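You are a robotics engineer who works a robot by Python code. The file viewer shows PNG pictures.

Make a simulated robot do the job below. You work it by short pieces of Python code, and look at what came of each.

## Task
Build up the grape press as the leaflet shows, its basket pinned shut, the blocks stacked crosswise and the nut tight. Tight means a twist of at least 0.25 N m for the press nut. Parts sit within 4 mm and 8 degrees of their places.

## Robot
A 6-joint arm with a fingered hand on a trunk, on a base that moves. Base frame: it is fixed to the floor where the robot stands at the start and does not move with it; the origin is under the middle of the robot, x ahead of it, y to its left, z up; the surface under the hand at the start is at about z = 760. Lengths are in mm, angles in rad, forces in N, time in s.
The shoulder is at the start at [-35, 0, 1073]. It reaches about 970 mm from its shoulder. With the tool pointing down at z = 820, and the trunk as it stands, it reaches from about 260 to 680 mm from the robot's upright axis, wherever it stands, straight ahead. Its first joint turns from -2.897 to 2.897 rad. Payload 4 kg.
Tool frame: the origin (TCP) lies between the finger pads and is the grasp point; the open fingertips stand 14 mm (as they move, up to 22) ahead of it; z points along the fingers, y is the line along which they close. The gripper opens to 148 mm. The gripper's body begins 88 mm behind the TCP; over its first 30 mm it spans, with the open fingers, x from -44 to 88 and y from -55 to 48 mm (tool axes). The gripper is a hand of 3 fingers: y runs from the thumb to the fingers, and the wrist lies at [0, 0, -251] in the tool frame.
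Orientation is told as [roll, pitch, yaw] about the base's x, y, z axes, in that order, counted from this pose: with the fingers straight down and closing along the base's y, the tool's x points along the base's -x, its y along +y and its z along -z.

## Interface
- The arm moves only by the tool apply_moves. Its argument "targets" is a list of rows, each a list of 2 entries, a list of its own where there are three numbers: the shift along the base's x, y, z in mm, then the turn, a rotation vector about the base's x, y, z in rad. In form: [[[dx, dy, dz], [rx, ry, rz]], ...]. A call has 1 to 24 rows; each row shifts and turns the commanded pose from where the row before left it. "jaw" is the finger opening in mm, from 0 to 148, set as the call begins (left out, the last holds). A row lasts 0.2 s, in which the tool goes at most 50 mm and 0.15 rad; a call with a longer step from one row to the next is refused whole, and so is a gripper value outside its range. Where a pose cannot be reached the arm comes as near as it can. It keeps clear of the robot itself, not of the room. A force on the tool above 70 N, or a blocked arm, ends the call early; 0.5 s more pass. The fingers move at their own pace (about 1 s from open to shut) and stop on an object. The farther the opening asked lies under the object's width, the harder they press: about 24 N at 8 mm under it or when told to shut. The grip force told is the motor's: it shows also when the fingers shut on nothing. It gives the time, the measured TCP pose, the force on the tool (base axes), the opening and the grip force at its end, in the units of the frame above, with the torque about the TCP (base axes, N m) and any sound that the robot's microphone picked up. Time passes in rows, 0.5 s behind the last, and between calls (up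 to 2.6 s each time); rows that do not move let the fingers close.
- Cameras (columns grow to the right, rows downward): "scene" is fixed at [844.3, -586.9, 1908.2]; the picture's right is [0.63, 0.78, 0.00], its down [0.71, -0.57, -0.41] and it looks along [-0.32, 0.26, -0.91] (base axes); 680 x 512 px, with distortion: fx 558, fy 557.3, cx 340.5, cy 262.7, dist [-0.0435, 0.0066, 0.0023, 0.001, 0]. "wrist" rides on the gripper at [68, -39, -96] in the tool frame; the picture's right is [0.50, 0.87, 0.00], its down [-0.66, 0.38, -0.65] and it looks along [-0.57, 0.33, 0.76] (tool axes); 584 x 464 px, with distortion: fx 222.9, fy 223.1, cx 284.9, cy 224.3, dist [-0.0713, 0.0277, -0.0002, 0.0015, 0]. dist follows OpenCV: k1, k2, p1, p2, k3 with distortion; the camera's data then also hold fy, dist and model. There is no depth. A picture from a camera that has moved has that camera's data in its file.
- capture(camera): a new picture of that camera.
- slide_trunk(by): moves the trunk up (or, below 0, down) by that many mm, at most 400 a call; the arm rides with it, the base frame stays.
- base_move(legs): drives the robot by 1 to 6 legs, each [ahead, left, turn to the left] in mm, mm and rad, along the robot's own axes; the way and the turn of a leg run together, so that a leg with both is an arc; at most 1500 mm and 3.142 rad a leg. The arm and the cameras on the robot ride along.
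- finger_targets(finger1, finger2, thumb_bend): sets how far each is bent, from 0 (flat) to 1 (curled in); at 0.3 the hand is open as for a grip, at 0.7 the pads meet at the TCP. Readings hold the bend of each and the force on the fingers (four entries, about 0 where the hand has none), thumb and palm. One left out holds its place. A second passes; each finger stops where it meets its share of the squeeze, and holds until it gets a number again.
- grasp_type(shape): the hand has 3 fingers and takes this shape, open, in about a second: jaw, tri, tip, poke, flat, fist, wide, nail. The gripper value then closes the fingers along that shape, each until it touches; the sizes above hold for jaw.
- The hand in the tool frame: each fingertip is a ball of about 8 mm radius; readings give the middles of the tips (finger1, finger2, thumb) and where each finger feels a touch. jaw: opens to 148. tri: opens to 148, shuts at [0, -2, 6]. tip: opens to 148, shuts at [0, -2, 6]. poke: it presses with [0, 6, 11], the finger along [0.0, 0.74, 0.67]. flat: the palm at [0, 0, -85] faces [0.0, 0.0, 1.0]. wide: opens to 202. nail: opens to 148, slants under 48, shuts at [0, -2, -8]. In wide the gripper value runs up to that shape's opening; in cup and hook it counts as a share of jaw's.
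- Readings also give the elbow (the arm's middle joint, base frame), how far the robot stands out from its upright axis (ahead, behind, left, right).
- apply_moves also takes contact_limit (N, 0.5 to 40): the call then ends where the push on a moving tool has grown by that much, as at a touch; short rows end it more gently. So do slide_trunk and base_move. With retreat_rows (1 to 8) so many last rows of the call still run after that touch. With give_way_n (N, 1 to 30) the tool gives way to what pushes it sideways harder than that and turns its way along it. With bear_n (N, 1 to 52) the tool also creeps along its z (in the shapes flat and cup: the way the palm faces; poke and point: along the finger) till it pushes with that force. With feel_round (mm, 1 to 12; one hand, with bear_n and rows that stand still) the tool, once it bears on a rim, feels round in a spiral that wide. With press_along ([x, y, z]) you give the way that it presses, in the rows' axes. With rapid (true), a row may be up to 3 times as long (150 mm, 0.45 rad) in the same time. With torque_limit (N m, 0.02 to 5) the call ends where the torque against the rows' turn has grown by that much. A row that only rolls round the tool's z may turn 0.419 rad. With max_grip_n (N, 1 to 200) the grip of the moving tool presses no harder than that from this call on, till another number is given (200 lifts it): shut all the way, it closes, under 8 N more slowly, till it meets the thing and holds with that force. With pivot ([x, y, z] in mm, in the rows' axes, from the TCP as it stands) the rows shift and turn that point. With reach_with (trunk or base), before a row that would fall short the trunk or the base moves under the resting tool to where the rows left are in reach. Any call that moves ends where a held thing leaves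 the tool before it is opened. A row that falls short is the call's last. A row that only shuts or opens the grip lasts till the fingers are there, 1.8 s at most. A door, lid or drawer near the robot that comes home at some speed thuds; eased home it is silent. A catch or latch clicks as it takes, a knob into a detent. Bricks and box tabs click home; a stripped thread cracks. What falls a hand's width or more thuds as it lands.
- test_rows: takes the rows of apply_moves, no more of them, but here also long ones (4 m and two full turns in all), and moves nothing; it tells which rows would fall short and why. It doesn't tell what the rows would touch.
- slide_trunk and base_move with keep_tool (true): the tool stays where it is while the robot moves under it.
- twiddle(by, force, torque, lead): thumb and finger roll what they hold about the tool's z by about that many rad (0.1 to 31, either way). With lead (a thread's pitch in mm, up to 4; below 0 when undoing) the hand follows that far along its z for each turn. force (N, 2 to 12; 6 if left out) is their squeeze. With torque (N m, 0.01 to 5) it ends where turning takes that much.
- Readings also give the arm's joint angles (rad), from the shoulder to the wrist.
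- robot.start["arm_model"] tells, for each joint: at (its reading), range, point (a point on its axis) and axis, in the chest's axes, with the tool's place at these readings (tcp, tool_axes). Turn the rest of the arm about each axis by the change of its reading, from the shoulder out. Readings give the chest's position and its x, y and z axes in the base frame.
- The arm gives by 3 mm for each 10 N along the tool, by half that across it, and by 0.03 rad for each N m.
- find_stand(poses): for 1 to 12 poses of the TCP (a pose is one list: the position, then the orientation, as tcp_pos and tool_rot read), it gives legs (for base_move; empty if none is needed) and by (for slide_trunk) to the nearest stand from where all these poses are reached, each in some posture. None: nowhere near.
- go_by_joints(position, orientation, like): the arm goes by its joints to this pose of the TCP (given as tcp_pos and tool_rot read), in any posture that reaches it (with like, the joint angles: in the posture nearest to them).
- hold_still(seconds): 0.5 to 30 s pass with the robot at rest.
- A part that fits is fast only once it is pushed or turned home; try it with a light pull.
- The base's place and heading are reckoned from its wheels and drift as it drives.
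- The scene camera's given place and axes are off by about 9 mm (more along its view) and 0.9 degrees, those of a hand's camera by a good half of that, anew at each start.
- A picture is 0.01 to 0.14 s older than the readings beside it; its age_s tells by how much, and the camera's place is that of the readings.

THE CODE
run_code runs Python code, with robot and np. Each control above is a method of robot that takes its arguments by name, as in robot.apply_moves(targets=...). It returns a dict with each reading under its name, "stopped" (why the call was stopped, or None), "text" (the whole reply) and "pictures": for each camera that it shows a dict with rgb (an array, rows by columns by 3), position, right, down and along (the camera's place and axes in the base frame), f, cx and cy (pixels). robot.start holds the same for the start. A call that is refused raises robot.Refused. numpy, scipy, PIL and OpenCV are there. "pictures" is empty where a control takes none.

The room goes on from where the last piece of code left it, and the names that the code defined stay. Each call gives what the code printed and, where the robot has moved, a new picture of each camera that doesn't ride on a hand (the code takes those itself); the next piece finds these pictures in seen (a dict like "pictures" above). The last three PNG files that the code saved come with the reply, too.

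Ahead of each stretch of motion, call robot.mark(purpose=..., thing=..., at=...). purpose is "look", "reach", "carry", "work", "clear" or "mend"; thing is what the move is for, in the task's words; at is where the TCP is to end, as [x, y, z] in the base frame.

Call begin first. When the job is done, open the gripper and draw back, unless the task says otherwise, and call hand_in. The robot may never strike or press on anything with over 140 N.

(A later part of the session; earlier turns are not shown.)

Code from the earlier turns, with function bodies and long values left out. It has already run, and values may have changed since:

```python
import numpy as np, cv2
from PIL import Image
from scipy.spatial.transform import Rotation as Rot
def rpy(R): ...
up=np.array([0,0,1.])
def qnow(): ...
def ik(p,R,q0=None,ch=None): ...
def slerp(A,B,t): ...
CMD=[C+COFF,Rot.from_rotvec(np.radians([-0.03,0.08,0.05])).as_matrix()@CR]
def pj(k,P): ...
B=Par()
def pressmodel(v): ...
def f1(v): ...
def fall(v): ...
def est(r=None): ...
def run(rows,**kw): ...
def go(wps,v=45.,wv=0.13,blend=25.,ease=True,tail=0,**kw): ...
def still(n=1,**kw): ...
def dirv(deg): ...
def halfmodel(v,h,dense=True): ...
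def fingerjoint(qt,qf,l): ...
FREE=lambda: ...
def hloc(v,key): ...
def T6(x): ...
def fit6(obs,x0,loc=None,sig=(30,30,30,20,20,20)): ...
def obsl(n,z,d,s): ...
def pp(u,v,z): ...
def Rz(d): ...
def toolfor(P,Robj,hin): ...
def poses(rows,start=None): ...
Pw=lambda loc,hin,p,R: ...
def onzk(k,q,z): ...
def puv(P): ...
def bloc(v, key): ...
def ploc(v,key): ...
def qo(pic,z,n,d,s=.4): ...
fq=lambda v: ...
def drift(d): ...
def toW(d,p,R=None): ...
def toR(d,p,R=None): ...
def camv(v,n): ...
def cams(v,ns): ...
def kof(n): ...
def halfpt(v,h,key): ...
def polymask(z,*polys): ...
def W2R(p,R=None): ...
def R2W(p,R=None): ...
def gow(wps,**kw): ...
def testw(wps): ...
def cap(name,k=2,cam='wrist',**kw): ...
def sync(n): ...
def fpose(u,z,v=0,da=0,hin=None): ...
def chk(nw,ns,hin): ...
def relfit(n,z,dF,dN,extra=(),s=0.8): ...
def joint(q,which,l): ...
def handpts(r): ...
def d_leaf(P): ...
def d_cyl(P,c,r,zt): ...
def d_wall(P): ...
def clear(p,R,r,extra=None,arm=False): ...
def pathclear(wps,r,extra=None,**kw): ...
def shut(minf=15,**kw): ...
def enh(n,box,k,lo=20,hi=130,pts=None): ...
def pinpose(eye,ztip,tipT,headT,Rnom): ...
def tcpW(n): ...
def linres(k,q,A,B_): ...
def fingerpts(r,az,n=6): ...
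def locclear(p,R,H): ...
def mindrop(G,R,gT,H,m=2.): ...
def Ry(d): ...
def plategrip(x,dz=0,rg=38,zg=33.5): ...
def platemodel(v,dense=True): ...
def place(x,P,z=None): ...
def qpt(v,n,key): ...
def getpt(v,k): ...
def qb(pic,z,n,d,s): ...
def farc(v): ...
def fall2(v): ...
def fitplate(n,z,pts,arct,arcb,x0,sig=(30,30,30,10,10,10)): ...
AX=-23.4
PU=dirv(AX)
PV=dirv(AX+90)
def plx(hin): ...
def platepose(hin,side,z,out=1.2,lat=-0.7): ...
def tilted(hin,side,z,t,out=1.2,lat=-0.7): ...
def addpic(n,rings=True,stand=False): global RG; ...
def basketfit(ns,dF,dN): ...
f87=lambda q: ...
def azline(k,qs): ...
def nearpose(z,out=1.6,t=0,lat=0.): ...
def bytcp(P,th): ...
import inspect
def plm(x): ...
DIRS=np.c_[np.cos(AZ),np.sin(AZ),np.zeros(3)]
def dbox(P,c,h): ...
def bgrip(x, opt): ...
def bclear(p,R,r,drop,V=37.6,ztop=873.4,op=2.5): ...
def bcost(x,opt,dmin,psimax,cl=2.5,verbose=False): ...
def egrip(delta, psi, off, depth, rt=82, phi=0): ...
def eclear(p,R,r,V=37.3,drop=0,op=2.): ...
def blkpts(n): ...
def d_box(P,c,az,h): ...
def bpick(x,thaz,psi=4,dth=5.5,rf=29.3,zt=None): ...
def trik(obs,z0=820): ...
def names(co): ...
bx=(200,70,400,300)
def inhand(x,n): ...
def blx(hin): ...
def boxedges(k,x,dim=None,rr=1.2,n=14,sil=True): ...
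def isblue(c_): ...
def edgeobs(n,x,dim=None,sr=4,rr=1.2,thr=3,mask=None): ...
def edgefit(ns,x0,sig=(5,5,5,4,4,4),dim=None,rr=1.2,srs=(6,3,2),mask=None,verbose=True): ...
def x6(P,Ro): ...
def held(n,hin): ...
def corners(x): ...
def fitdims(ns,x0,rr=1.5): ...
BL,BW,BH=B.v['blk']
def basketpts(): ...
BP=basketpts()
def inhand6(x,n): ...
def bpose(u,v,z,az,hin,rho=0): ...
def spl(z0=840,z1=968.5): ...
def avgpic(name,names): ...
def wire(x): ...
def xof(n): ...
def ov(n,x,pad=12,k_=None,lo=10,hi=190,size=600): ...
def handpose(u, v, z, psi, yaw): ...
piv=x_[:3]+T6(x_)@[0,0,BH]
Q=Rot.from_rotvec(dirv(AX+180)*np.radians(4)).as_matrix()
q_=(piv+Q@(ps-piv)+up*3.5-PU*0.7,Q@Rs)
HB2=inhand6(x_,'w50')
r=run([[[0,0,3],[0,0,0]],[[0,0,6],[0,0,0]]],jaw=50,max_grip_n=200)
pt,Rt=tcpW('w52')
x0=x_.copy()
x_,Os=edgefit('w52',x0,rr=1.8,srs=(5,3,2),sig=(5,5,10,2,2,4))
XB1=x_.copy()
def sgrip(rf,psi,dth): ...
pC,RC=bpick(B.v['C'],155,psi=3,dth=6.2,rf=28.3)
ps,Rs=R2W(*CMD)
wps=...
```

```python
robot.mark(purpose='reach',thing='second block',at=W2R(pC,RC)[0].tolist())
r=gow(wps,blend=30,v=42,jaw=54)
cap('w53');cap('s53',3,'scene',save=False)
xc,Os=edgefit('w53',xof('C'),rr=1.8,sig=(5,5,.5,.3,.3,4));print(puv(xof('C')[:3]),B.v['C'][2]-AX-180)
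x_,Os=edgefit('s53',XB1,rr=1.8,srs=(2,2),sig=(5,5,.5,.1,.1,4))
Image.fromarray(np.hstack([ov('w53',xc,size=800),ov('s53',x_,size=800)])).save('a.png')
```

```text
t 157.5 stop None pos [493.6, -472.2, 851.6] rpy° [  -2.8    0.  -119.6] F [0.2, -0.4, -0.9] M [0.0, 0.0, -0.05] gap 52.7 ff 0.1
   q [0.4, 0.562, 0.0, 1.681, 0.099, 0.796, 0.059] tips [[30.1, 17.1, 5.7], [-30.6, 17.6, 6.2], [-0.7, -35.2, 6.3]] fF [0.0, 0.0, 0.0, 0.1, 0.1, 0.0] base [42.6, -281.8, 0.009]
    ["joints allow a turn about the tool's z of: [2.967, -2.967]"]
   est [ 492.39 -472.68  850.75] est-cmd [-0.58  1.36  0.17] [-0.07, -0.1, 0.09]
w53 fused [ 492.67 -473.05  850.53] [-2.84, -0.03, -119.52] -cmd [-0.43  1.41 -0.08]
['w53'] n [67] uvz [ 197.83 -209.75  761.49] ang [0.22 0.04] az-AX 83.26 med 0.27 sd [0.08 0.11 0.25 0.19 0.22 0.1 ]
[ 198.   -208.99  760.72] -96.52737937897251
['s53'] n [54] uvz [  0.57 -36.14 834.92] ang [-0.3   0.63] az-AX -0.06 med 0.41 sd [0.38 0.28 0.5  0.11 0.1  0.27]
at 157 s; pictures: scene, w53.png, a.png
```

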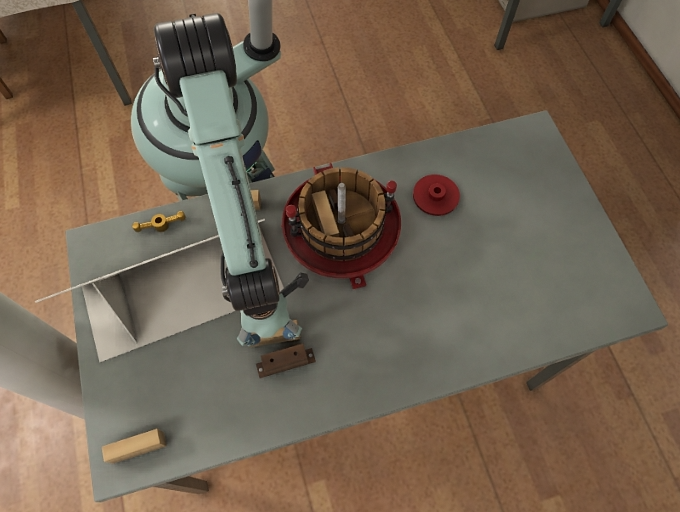

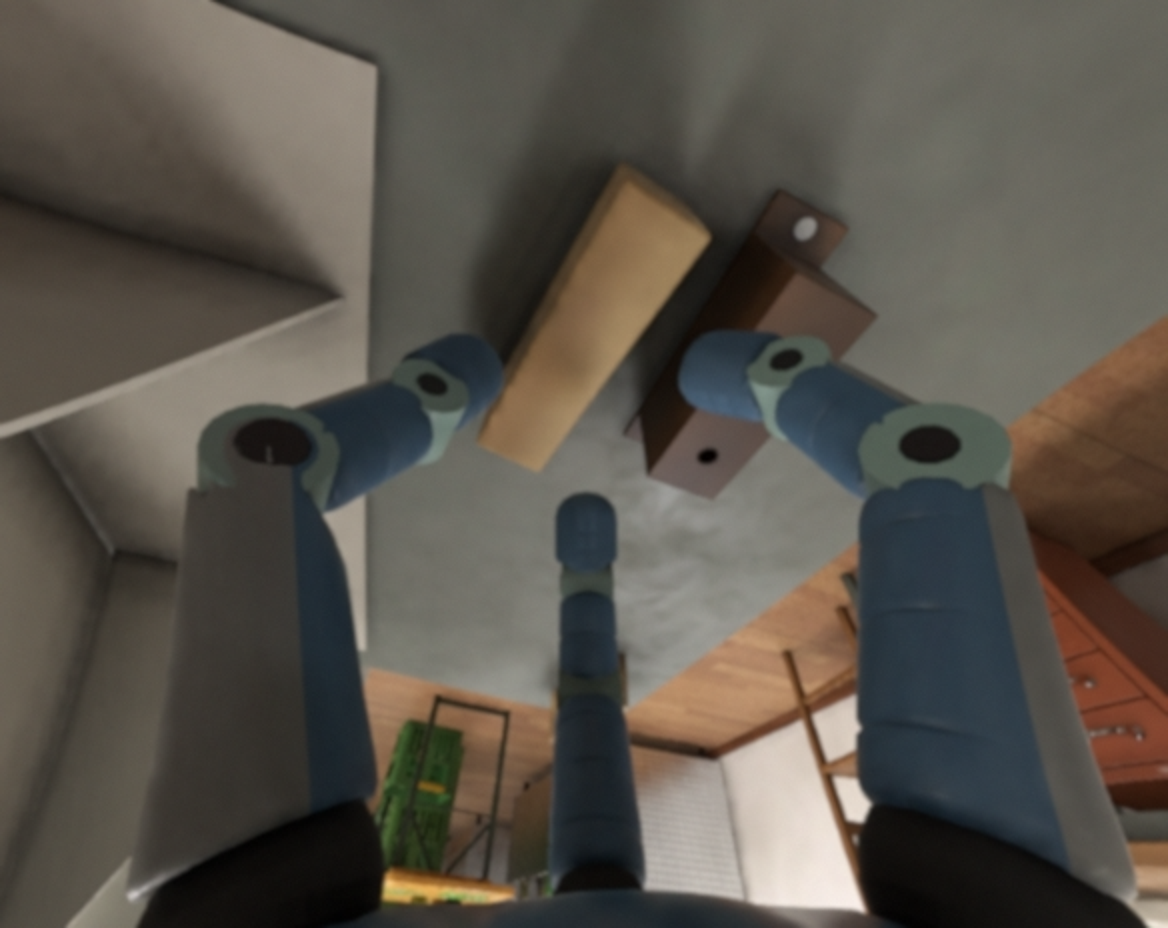

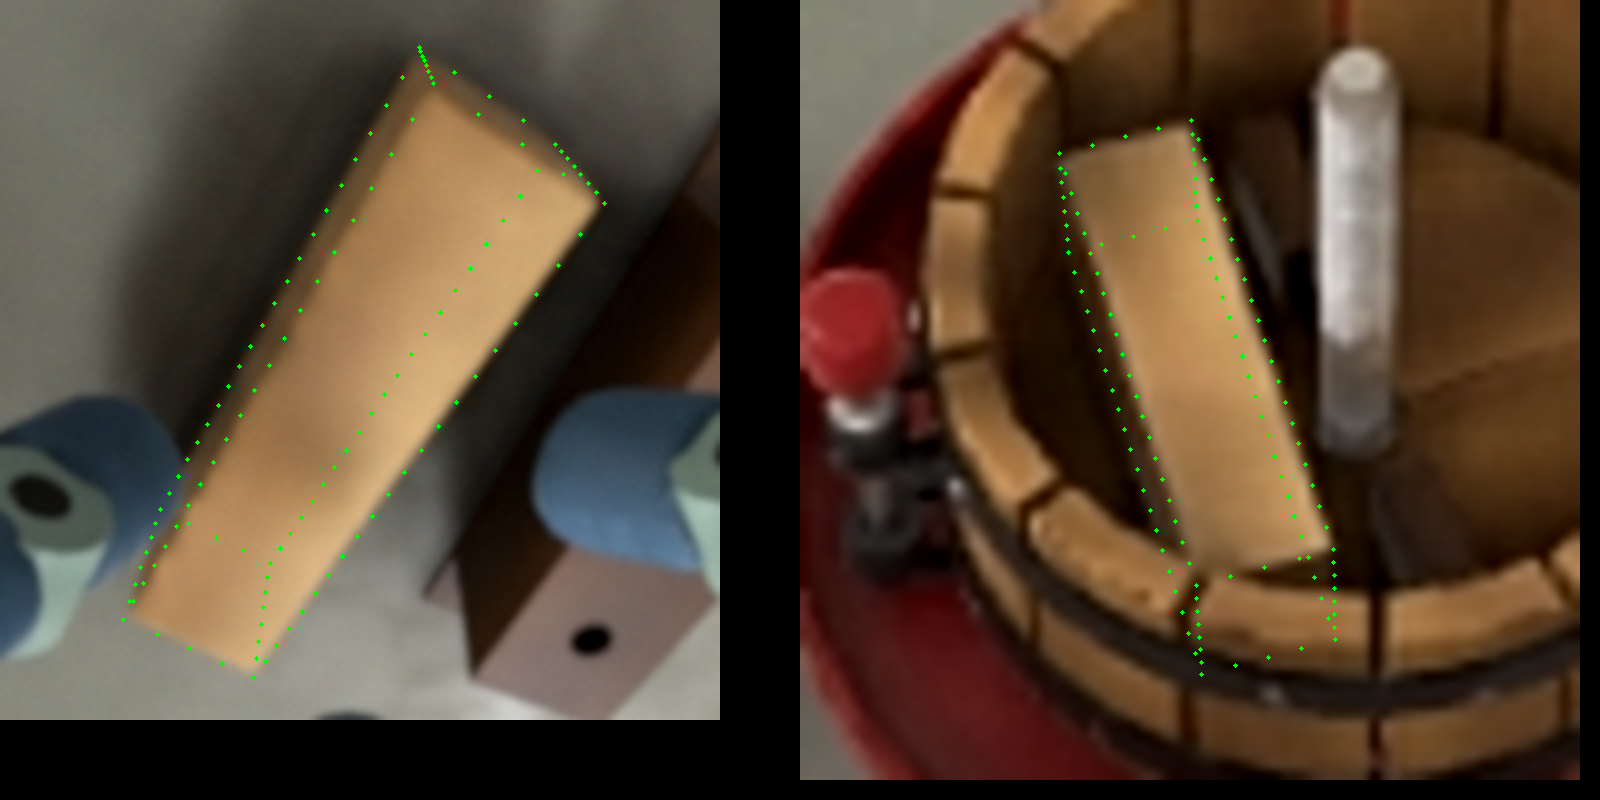

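```python
pC,RC=bpick([xc[0],xc[1],xc[5]],155,psi=3,dth=6.2,rf=28.3)
sync('w53')
r=gow([(pC+up*24,RC)],v=20,ease=False)
r=gow([(pC,RC)],v=6,ease=False,contact_limit=3)
cap('w54',save=False);print(tcpW('w54')[0]-pC)
xc2,Os=edgefit('w54',xc,rr=1.8,sig=(5,5,2,.3,.3,4));print(inhand6(xc2,'w54'))
```

```text
t 158.4 stop None pos [493.8, -475.1, 826.5] rpy° [  -2.9    0.  -120.1] F [-0.7, 0.1, 0.5] M [0.01, 0.0, 0.04] gap 52.7 ff 0.0
   q [0.398, 0.607, 0.0, 1.681, 0.106, 0.75, 0.063] tips [[30.1, 17.1, 5.7], [-30.6, 17.6, 6.2], [-0.7, -35.2, 6.3]] fF [0.0, 0.0, 0.1, 0.0, 0.0, 0.1] base [42.6, -281.8, 0.009]
    ["joints allow a turn about the tool's z of: [2.967, -2.967]"]
   est [ 492.95 -474.46  826.06] est-cmd [0.45 0.26 1.48] [-0.02, -0.09, -0.28]
t 159.7 stop None pos [493.9, -476.8, 801.6] rpy° [  -2.9    0.1 -120.1] F [-0.4, 0.4, -0.9] M [0.02, 0.02, 0.04] gap 52.7 ff 0.0
   q [0.398, 0.654, 0.0, 1.677, 0.11, 0.709, 0.058] tips [[30.1, 17.1, 5.7], [-30.6, 17.6, 6.2], [-0.7, -35.2, 6.3]] fF [0.6, 0.0, 0.0, 0.1, 0.0, 0.1] base [42.6, -281.8, 0.009]
    ['touch: [[45.1, 33.8, -10.0], -, -]', "joints allow a turn about the tool's z of: [2.967, -2.967]"]
   est [ 492.8  -476.19  801.41] est-cmd [ 0.3  -1.45  0.82] [0.01, -0.05, -0.31]
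w54 fused [ 492.9  -475.24  801.  ] [-2.98, 0.0, -120.12] -cmd [ 0.58 -0.72  0.6 ]
[ 0.41 -0.5   0.42]
['w54'] n [71] uvz [ 197.91 -209.6   761.32] ang [0.61 0.06] az-AX 83.28 med 0.46 sd [0.07 0.08 0.18 0.2  0.18 0.09]
(array([ 0.33, -5.89, 40.18]), array([[ 1.  , -0.01,  0.  ],
       [-0.01, -1.  , -0.04],
       [ 0.  ,  0.04, -1.  ]]))
at 160 s; pictures: scene
```

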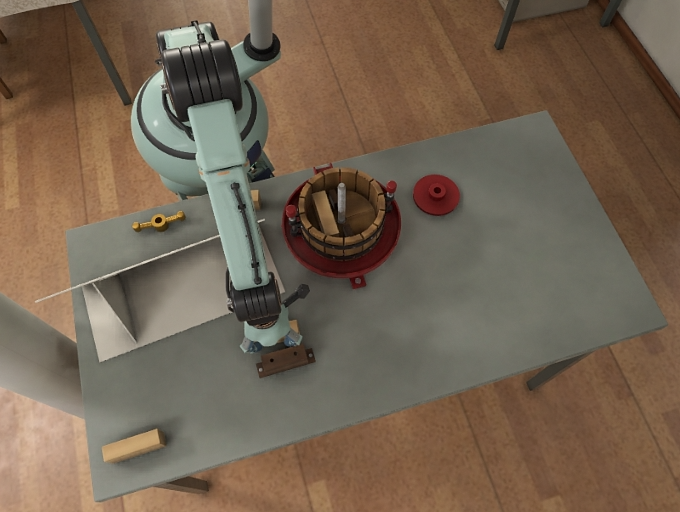

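```python
r=run([[[0,0,-0.8],[0,0,0]],[[0,0,0],[0,0,0]],[[0,0,0],[0,0,0]]],jaw=36,max_grip_n=8)
cap('w55',save=False)
xc2,Os=edgefit('w55',xc2,rr=1.8,sig=(5,5,2,2,2,4));HC=inhand6(xc2,'w55');print(HC)
```

```text
t 161.4 stop None pos [493.3, -474.5, 801.7] rpy° [  -2.9    0.  -120. ] F [0.6, 0.4, -0.2] M [0.0, 0.03, 0.01] gap 37.0 ff 5.5
   q [0.396, 0.656, 0.0, 1.677, 0.11, 0.705, 0.058] tips [[18.6, 14.1, 4.1], [-17.5, 14.0, 4.2], [-0.2, -28.9, 5.8]] fF [3.4, 4.2, 0.0, 0.1, 7.8, 0.0] base [42.6, -281.8, 0.009]
    ['mean force: [0.31, 0.17, 0.18]', 'touch: [[18.0, 8.4, 3.8], [-16.7, 8.6, 3.9], [-0.3, -21.0, 5.5]]', "joints allow a turn about the tool's z of: [2.967, -2.967]"]
   est [ 492.8  -474.58  800.97] est-cmd [0.31 0.15 1.18] [-0.04, -0.09, -0.2]
w55 fused [ 492.83 -474.4   800.45] [-2.92, 0.01, -120.04] -cmd [0.48 0.48 0.96]
['w55'] n [63] uvz [ 197.99 -208.98  761.4 ] ang [0.43 0.2 ] az-AX 82.97 med 0.38 sd [0.09 0.09 0.21 0.26 0.22 0.11]
(array([ 0.28, -5.47, 39.53]), array([[ 1.  ,  0.  ,  0.  ],
       [ 0.  , -1.  , -0.04],
       [ 0.  ,  0.04, -1.  ]]))
at 161 s; pictures: scene
```

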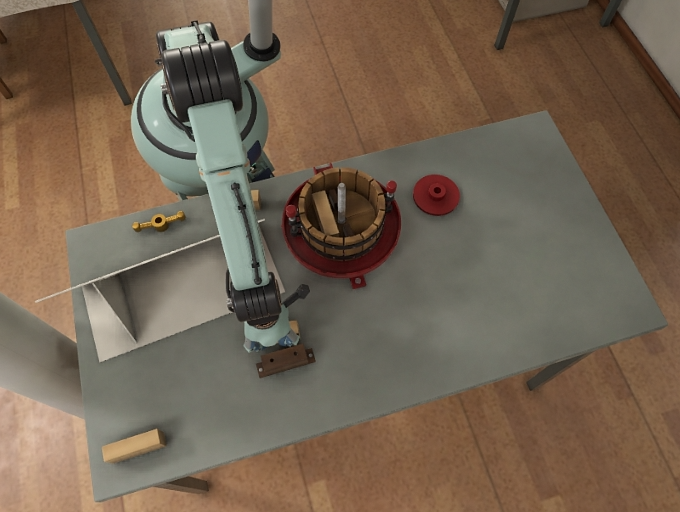

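```python
sync('w55');ps,Rs=R2W(*CMD)
ph,Rh=bpose(0,37.8,910,AX,HC);print(puv(ph),np.degrees(rpy(Rh)))
wps=[(ps+up*60-PU*2,Rs),(pp(185,-110,950),slerp(Rs,Rh,.45)),(pp(100,35,1005),slerp(Rs,Rh,.95)),(ph+up*55+PV*6,Rh),(ph,Rh)]
pathclear(wps,[24,24,29],blx(HC),blend=30,v=38);
```

```text
[ -0.43  30.6  949.25] [ -2.5    0.25 156.7 ]
18 rows, clearances {'leaf': 78.68, 'spindle': 11.8, 'wall': 11.17, 'pins': 34.87, 'pillar': 408.19, 'rack': 12.48, 'arm': 84.53, 'q4': 1.68, 'q7': 0.74}
at 161 s; pictures: none, as the robot has not moved
```

```python
robot.mark(purpose='carry',thing='second block',at=W2R(*bpose(0,37.8,850,AX,HC))[0].tolist())
r=gow(wps,blend=30,v=38)
cap('w56');cap('s56',3,'scene',save=False)
print(puv(held('w56',HC)[:3]));xb,Os=edgefit('w56',held('w56',HC),rr=1.8,srs=(6,3,2));print(inhand6(xb,'w56'))
Image.fromarray(enh('w56',(140,10,500,300),4,10,190,pts=pj(kof('w56'),np.vstack([BP,corners(xb),corners(XB1)])))).save('a.png')
```

```text
t 165.5 stop None pos [398.0, -173.5, 949.8] rpy° [ -2.7   0.2 156.9] F [1.0, 0.1, -0.3] M [0.0, 0.01, 0.01] gap 38.4 ff 7.0
   q [-0.251, 0.099, 0.0, 2.117, -0.01, 0.73, 2.238] tips [[19.3, 14.5, 4.6], [-17.5, 14.0, 4.2], [-0.2, -28.9, 5.8]] fF [3.3, 3.5, 0.0, 0.0, 6.6, 0.1] base [42.6, -281.8, 0.009]
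    ['touch: [[18.5, 8.3, 4.1], [-16.6, 7.7, 4.0], [-0.4, -22.4, 6.0]]', "joints allow a turn about the tool's z of: [0.698, -5.236]"]
   est [ 397.78 -173.01  949.57] est-cmd [-0.26 -0.96  0.65] [0.23, -0.05, -0.05]
w56 fused [ 398.27 -172.21  949.38] [-2.67, 0.24, 156.98] -cmd [ 0.33 -0.22  0.66]
[  0.26  37.89 910.49]
['w56'] n [62] uvz [  0.19  37.88 911.43] ang [-0.51  0.17] az-AX -0.04 med 0.35 sd [0.1  0.11 0.2  0.27 0.21 0.11]
(array([ 0.21, -5.5 , 38.59]), array([[ 1.  ,  0.  ,  0.01],
       [ 0.  , -1.  , -0.06],
       [ 0.01,  0.06, -1.  ]]))
at 166 s; pictures: scene, w56.png, a.png
```

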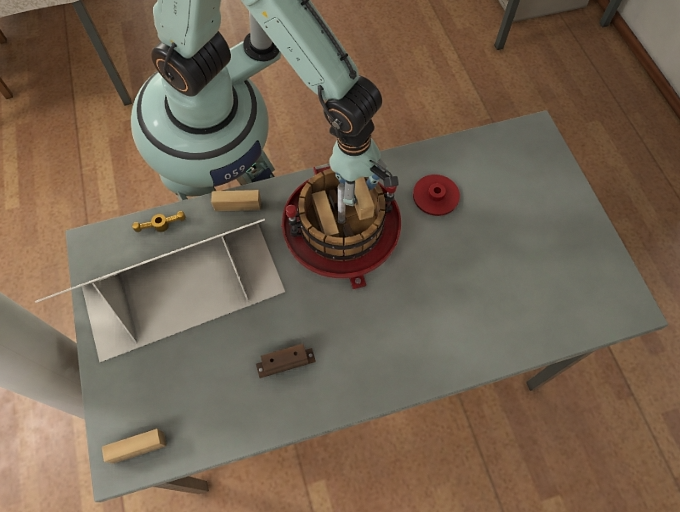

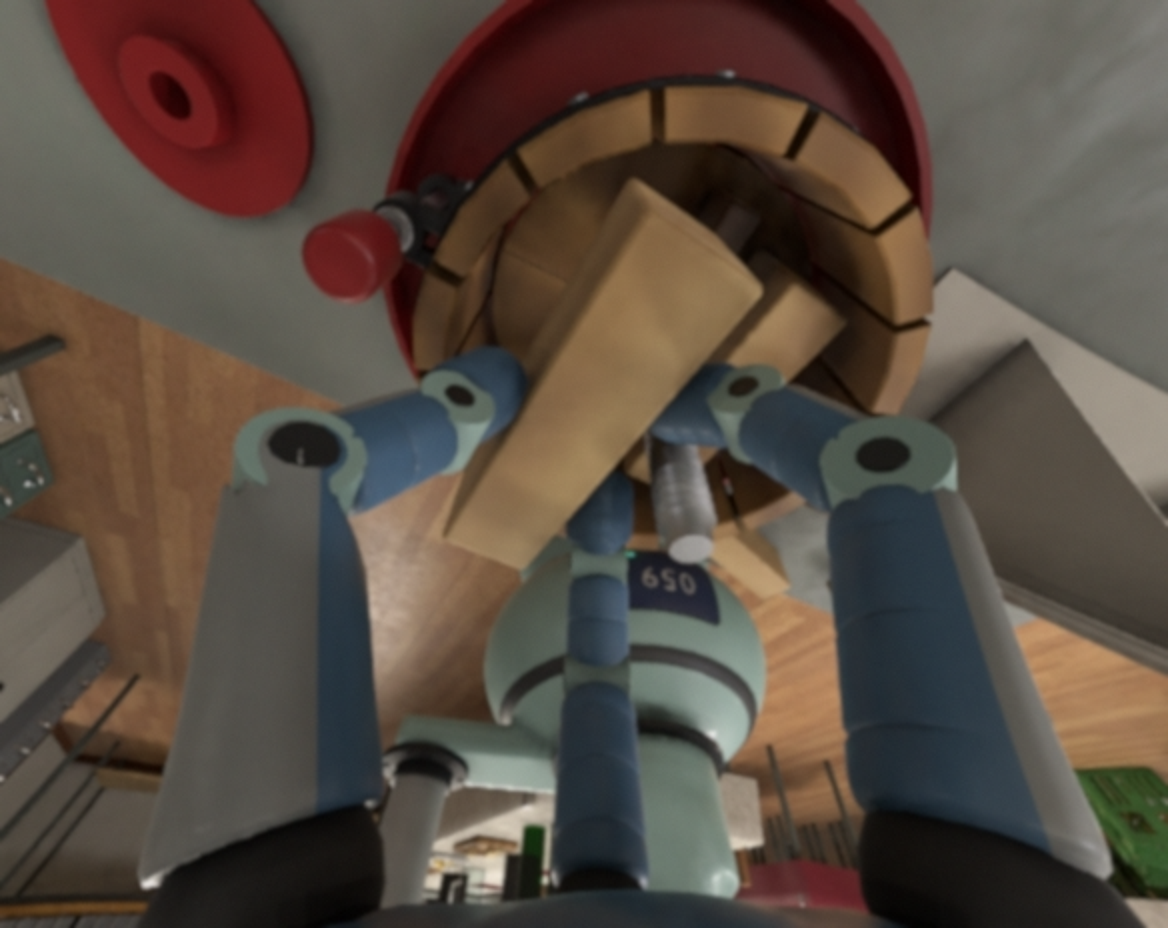

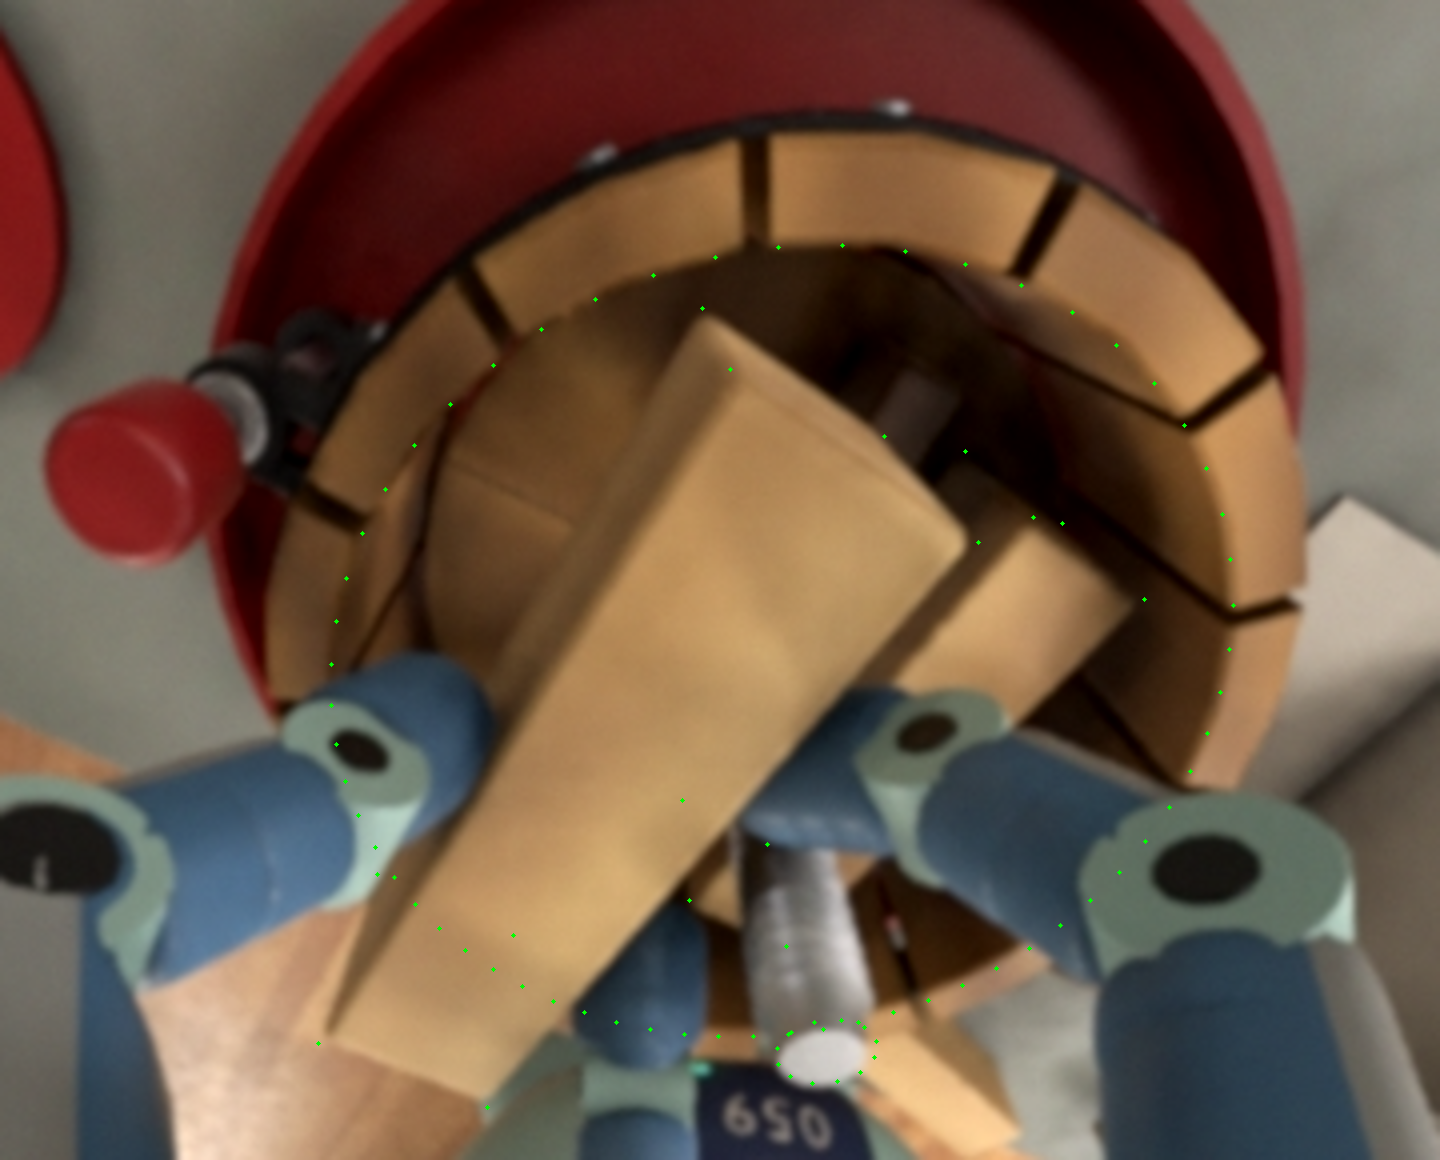

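```python
HC=inhand6(xb-np.r_[0,0,.5,-.2,0,0],'w56')
for rho in(0,1):
  for z_ in(853,851,849,847):
    q_=bpose(0,37.8,z_,AX,HC,rho);print(rho,z_,puv(q_[0]),{k_:round(v_,1) for k_,v_ in clear(*q_,30).items() if k_ in('wall','spindle','pins')},{k_:round(v_,1) for k_,v_ in clear(*q_,[24,24,28.5]).items() if k_ in('wall','spindle')})
```

```text
0 853 [ -0.45  30.27 891.74] {'spindle': 5.0, 'wall': 1.9, 'pins': 8.7} {'spindle': 5.0, 'wall': 3.1}
0 851 [ -0.45  30.27 889.74] {'spindle': 3.0, 'wall': 1.0, 'pins': 8.1} {'spindle': 3.0, 'wall': 2.3}
0 849 [ -0.45  30.27 887.74] {'spindle': 1.0, 'wall': 0.5, 'pins': 7.2} {'spindle': 1.0, 'wall': 1.9}
0 847 [ -0.45  30.27 885.74] {'spindle': -1.0, 'wall': -0.3, 'pins': 6.4} {'spindle': -1.0, 'wall': 0.7}
1 853 [ -0.45  29.59 891.61] {'spindle': 4.3, 'wall': 2.9, 'pins': 10.3} {'spindle': 4.3, 'wall': 4.1}
1 851 [ -0.45  29.59 889.61] {'spindle': 2.3, 'wall': 2.0, 'pins': 9.6} {'spindle': 2.3, 'wall': 3.3}
1 849 [ -0.45  29.59 887.61] {'spindle': 0.4, 'wall': 1.5, 'pins': 8.9} {'spindle': 0.4, 'wall': 2.8}
1 847 [ -0.45  29.59 885.61] {'spindle': -1.4, 'wall': 0.9, 'pins': 8.1} {'spindle': -1.4, 'wall': 1.9}
at 166 s; pictures: none, as the robot has not moved
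```

```python
w1=bpose(0,37.2,897,AX,HC,.5);w2=bpose(0,37.9,850,AX,HC,.5)
r=gow([w1,w2],v=10,blend=8,ease=False,contact_limit=2.)
cap('w57');cap('s57',3,'scene',save=False)
xb,Os=edgefit('w57',held('w57',HC),rr=1.8,srs=(3,2));print(puv(held('w57',HC)[:3]),clear(*tcpW('w57'),30))
Image.fromarray(enh('w57',(150,30,570,450),3,10,190,pts=pj(kof('w57'),np.vstack([BP,spl(),corners(xb),corners(XB1)])))).save('a.png')
```

```text
t 168.4 stop None pos [397.8, -173.0, 888.8] rpy° [ -3.4   0.3 157.2] F [-0.6, 0.2, -1.1] M [-0.02, 0.0, 0.02] gap 36.9 ff 5.2
   q [-0.239, 0.215, 0.0, 2.175, 0.007, 0.546, 2.211] tips [[17.6, 14.6, 3.6], [-16.1, 14.1, 4.2], [-0.2, -28.9, 5.8]] fF [3.7, 4.0, 0.0, 0.0, 7.8, 0.1] base [42.6, -281.8, 0.009]
    ['touch: [[17.9, 7.6, 5.0], [-15.6, 7.6, 5.1], [0.0, -22.1, 7.0]]', "joints allow a turn about the tool's z of: [0.698, -5.236]"]
   est [ 397.46 -172.78  888.78] est-cmd [-0.33 -0.17  0.44] [-0.06, 0.07, 0.13]
w57 fused [ 397.91 -172.66  888.67] [-3.39, 0.42, 157.13] -cmd [ 0.17 -0.07  0.47]
['w57'] n [62] uvz [ -0.25  38.13 850.33] ang [0.77 0.71] az-AX 0.6 med 0.39 sd [0.1  0.1  0.22 0.27 0.23 0.14]
[  0.12  37.84 850.32] {'leaf': 146.3725252894555, 'spindle': 1.9999547549850254, 'wall': 1.138862000307098, 'pins': 8.518180782051584, 'pillar': 621.0197811535268, 'rack': 267.96072688115436}
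at 168 s; pictures: scene, w57.png, a.png
```

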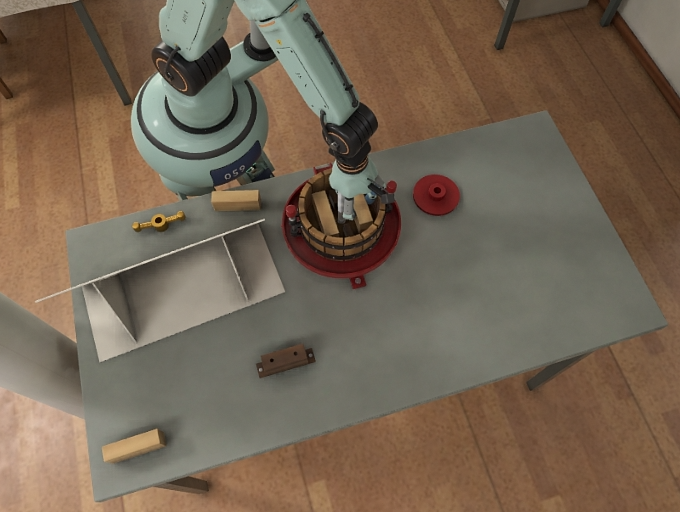

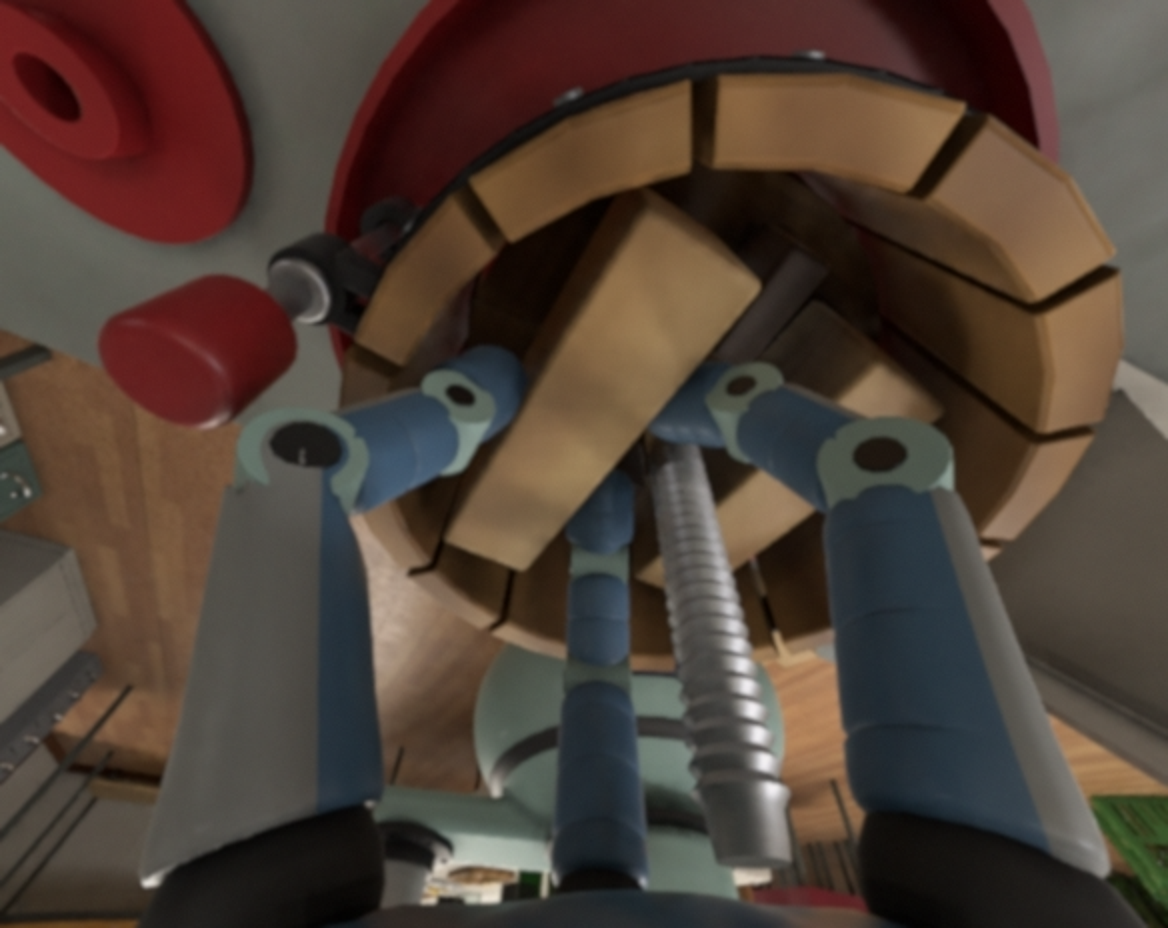

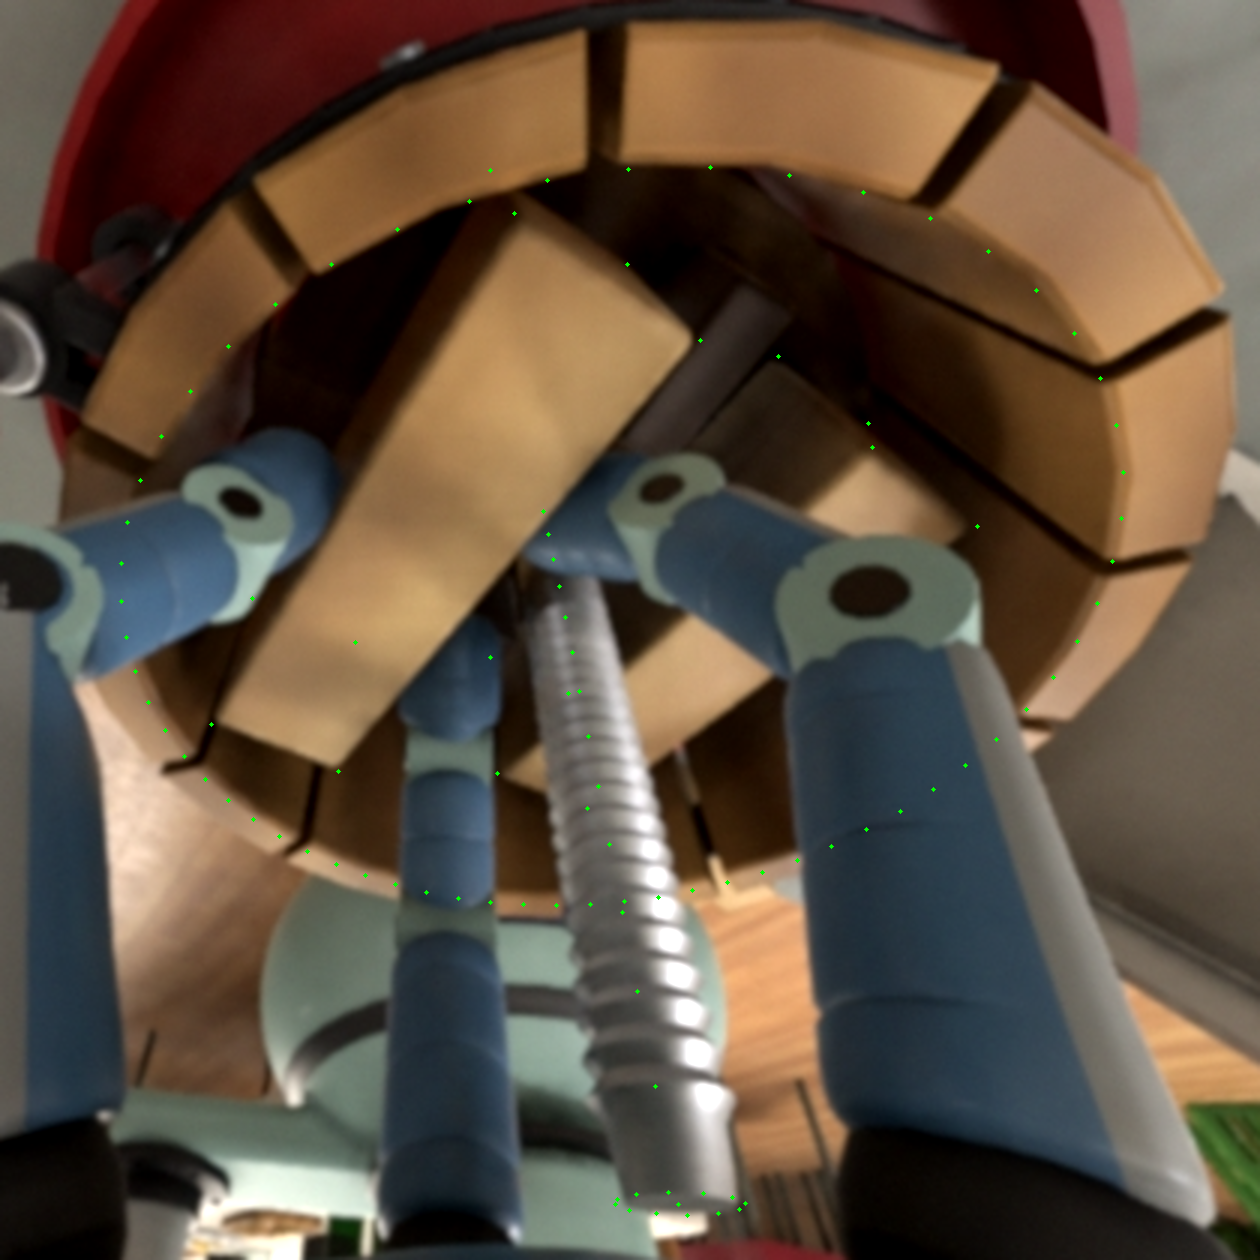

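```python
robot.mark(purpose='clear',thing='second block',at=(CMD[0]+up*110).tolist())
r=still(1,jaw=44)
cap('w58',save=False);cap('s58',3,'scene',save=False)
x0=np.r_[pp(0,37.5,835),0,0,AX]
XB2,Os=edgefit('w58',x0,rr=1.8,srs=(6,3,2),sig=(5,5,5,1,1,4))
Image.fromarray(enh('w58',bx,5,5,130,pts=np.vstack([pj(kof('w58'),corners(XB2)),[o_[1] for o_ in Os[0][1]]]))).save('a.png')
Image.fromarray(enh('s58',(305,180,385,250),12,10,170,pts=pj(kof('s58'),np.vstack([wire(XB1),wire(XB2)])))).save('b.png')
```

```text
t 169.6 stop None pos [397.8, -173.0, 888.8] rpy° [ -3.5   0.4 157.1] F [0.5, 0.2, 0.1] M [-0.02, -0.03, 0.02] gap 45.0 ff 0.0
   q [-0.239, 0.213, 0.0, 2.176, 0.007, 0.545, 2.21] tips [[26.2, 14.3, 5.5], [-27.8, 14.7, 6.1], [-0.2, -30.0, 6.7]] fF [0.0, 0.0, 0.1, 0.0, 0.0, 0.0] base [42.6, -281.8, 0.009]
    ['mean force: [0.02, 0.0, -0.61]', "joints allow a turn about the tool's z of: [0.698, -5.236]"]
   est [ 397.5  -172.82  889.05] est-cmd [-0.29 -0.2   0.71] [-0.01, -0.03, 0.1]
w58 fused [ 397.93 -172.67  888.79] [-3.47, 0.48, 157.11] -cmd [ 0.19 -0.08  0.65]
['w58'] n [56] uvz [  0.05  38.41 835.28] ang [0.33 0.12] az-AX 0.17 med 0.51 sd [0.13 0.12 0.26 0.29 0.32 0.16]
at 170 s; pictures: scene, a.png, b.png
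```

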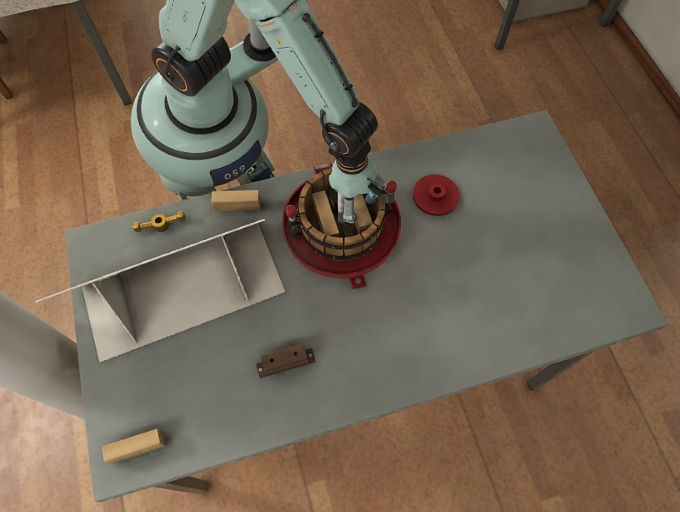

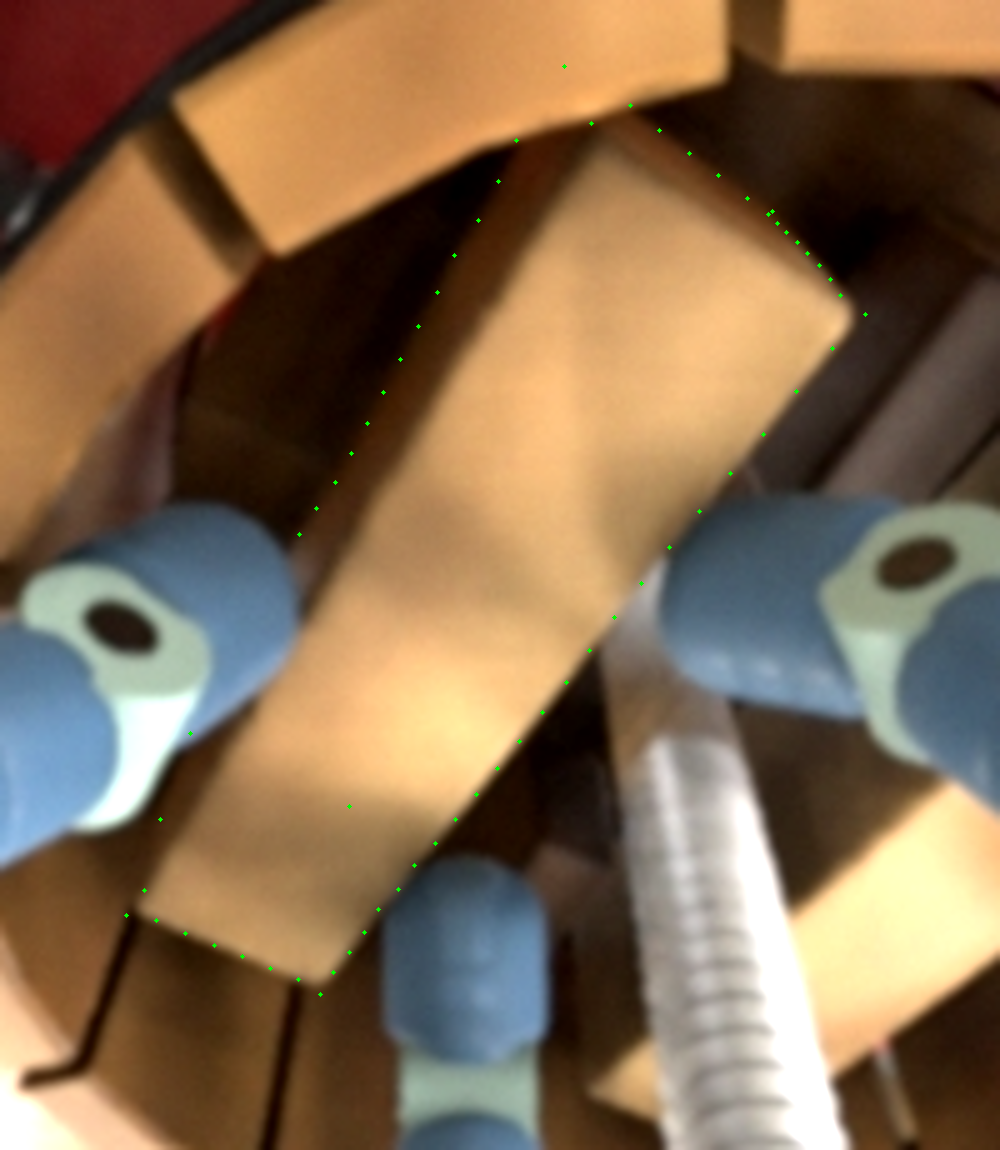

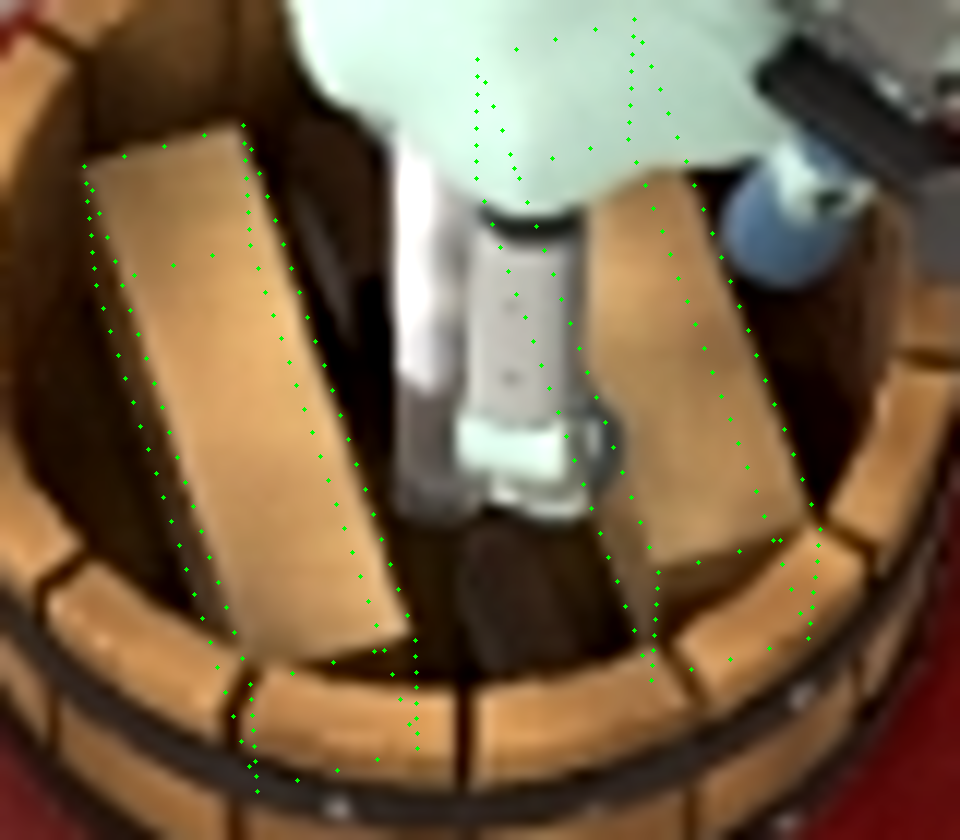

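```python
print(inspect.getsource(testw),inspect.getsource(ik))
def gpose(x,thaz,lean=0,leanaz=0,dth=10,rf=28.3):
    p,R=bpick(x,thaz,psi=0,dth=dth,rf=rf);c=p+R@[0,-7.2,6.];Q=Rot.from_rotvec(dirv(leanaz+90)*np.radians(lean)).as_matrix();return c+Q@(p-c),Q@R
for le in(0,3,5,7,9):
    pD,RD=gpose(B.v['D'],155,le,132);q,e=ik(*W2R(pD,RD),qnow());print(le,pD,q,e,{k_:round(v_,1) for k_,v_ in clear(pD,RD,45,arm=True).items()})
```

```text
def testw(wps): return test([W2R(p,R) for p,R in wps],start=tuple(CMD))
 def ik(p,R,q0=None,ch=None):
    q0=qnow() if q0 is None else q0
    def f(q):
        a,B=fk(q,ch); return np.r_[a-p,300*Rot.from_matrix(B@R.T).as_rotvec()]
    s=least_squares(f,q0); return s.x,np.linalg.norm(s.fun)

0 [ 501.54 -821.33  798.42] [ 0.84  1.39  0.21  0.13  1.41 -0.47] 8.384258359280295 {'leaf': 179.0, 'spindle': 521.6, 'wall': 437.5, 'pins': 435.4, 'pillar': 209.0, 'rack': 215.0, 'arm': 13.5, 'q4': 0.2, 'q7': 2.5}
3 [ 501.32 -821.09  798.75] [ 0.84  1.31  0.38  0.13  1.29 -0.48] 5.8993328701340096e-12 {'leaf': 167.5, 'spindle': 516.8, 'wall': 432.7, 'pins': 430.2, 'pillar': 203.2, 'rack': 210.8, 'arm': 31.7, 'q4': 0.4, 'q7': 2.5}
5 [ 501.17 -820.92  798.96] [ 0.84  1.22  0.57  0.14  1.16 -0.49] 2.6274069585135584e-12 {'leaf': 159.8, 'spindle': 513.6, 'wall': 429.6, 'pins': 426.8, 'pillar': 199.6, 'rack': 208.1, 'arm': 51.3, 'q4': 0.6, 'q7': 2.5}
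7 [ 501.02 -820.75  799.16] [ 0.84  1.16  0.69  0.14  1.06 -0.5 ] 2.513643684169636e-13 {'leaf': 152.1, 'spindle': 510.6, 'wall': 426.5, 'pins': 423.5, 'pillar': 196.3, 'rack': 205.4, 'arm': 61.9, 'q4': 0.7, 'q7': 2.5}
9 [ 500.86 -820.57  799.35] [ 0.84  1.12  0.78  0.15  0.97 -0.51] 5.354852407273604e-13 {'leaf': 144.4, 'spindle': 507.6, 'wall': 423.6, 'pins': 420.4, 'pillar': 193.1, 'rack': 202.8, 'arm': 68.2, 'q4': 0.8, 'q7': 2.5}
at 170 s; pictures: none, as the robot has not moved
```

```python
pD,RD=gpose(B.v['D'],155,6,132,dth=11)
sync('w58');ps,Rs=R2W(*CMD);hD=pD+up*55+dirv(132)*5
wps=[(ps+up*75,Rs),(pp(5,35,1010),slerp(Rs,RD,.05)),(pp(190,-60,1015),slerp(Rs,RD,.5)),(pp(300,-380,915),slerp(Rs,RD,.95)),(hD,RD)]
pathclear(wps[:2],30,blend=30,v=45);pathclear(wps,30,blend=30,v=45);print(testw(wps+[(pD,RD)]))
```

```text
4 rows, clearances {'leaf': 146.97, 'spindle': 13.01, 'wall': 7.65, 'pins': 13.12, 'pillar': 620.71, 'rack': 273.48, 'arm': 175.46, 'q4': 2.03, 'q7': 0.78}
21 rows, clearances {'leaf': 87.71, 'spindle': 11.2, 'wall': 7.65, 'pins': 13.12, 'pillar': 196.08, 'rack': 124.59, 'arm': 96.05, 'q4': 0.69, 'q7': 0.78}
every row is in reach
fingertips at the last pose, as now bent (base frame): [[528.0, -802.0, 793.0], [509.0, -852.0, 795.0], [477.0, -810.0, 790.0]]
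None
at 170 s; pictures: scene
```

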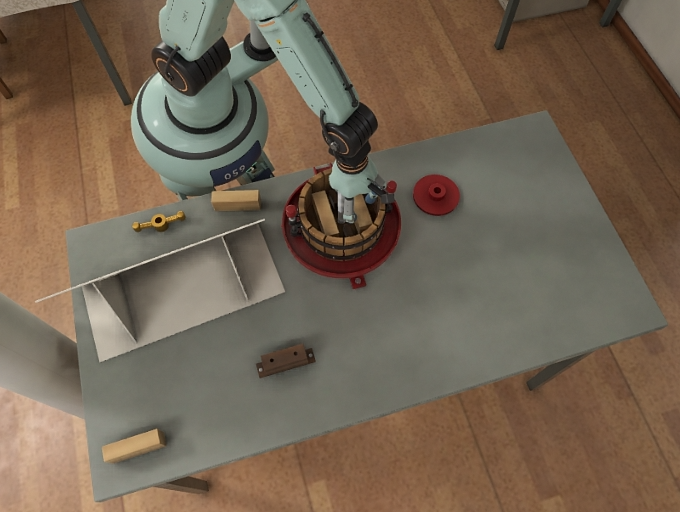

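```python
robot.mark(purpose='reach',thing='third block',at=W2R(pD,RD)[0].tolist())
r=gow(wps,blend=30,v=45)
cap('w59');cap('s59',3,'scene',save=False)
xd,Os=edgefit('w59',xof('D'),rr=1.8,srs=(8,4,2),sig=(5,5,1.5,.3,.3,4));print(puv(xof('D')[:3]),B.v['D'][2]-AX-180)
x1_,Os=edgefit('s59',XB1,rr=1.8,srs=(2,2),sig=(5,5,.5,.1,.1,4));x2_,Os=edgefit('s59',XB2,rr=1.8,srs=(2,2),sig=(5,5,.5,.1,.1,4))
Image.fromarray(np.hstack([ov('w59',xd,size=800),ov('s59',x2_,size=800)])).save('a.png')
```

```text
t 174.3 stop None pos [500.5, -815.7, 854.2] rpy° [   5.    -3.  -111.5] F [0.4, 0.1, 0.7] M [-0.02, 0.04, -0.01] gap 44.7 ff 0.1
   q [0.848, 1.087, 0.0, 0.681, 0.131, 1.164, -0.494] tips [[26.2, 14.3, 5.5], [-25.5, 15.3, 6.0], [-0.2, -30.0, 6.7]] fF [0.0, 0.0, 0.0, 0.0, 0.0, 0.0] base [42.5, -281.8, 0.009]
    ["joints allow a turn about the tool's z of: [3.491, -2.443]"]
   est [ 499.28 -815.6   854.  ] est-cmd [-1.34  0.28  0.85] [-0.05, 0.45, -0.22]
w59 fused [ 499.52 -815.49  853.89] [5.0, -2.83, -111.57] -cmd [-1.56  0.56  1.06]
['w59'] n [59] uvz [ 345.48 -523.39  760.65] ang [ 0.5  -0.09] az-AX -88.17 med 0.25 sd [0.1  0.14 0.3  0.27 0.25 0.14]
[ 344.62 -523.84  760.72] -88.12519799919005
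['s59'] n [52] uvz [  0.52 -36.13 834.9 ] ang [-0.3   0.63] az-AX -0.33 med 0.45 sd [0.39 0.29 0.5  0.11 0.1  0.29]
['s59'] n [65] uvz [  0.45  38.27 835.41] ang [0.3  0.12] az-AX 0.14 med 0.5 sd [0.51 0.33 0.52 0.1  0.1  0.3 ]
at 174 s; pictures: scene, w59.png, a.png
```

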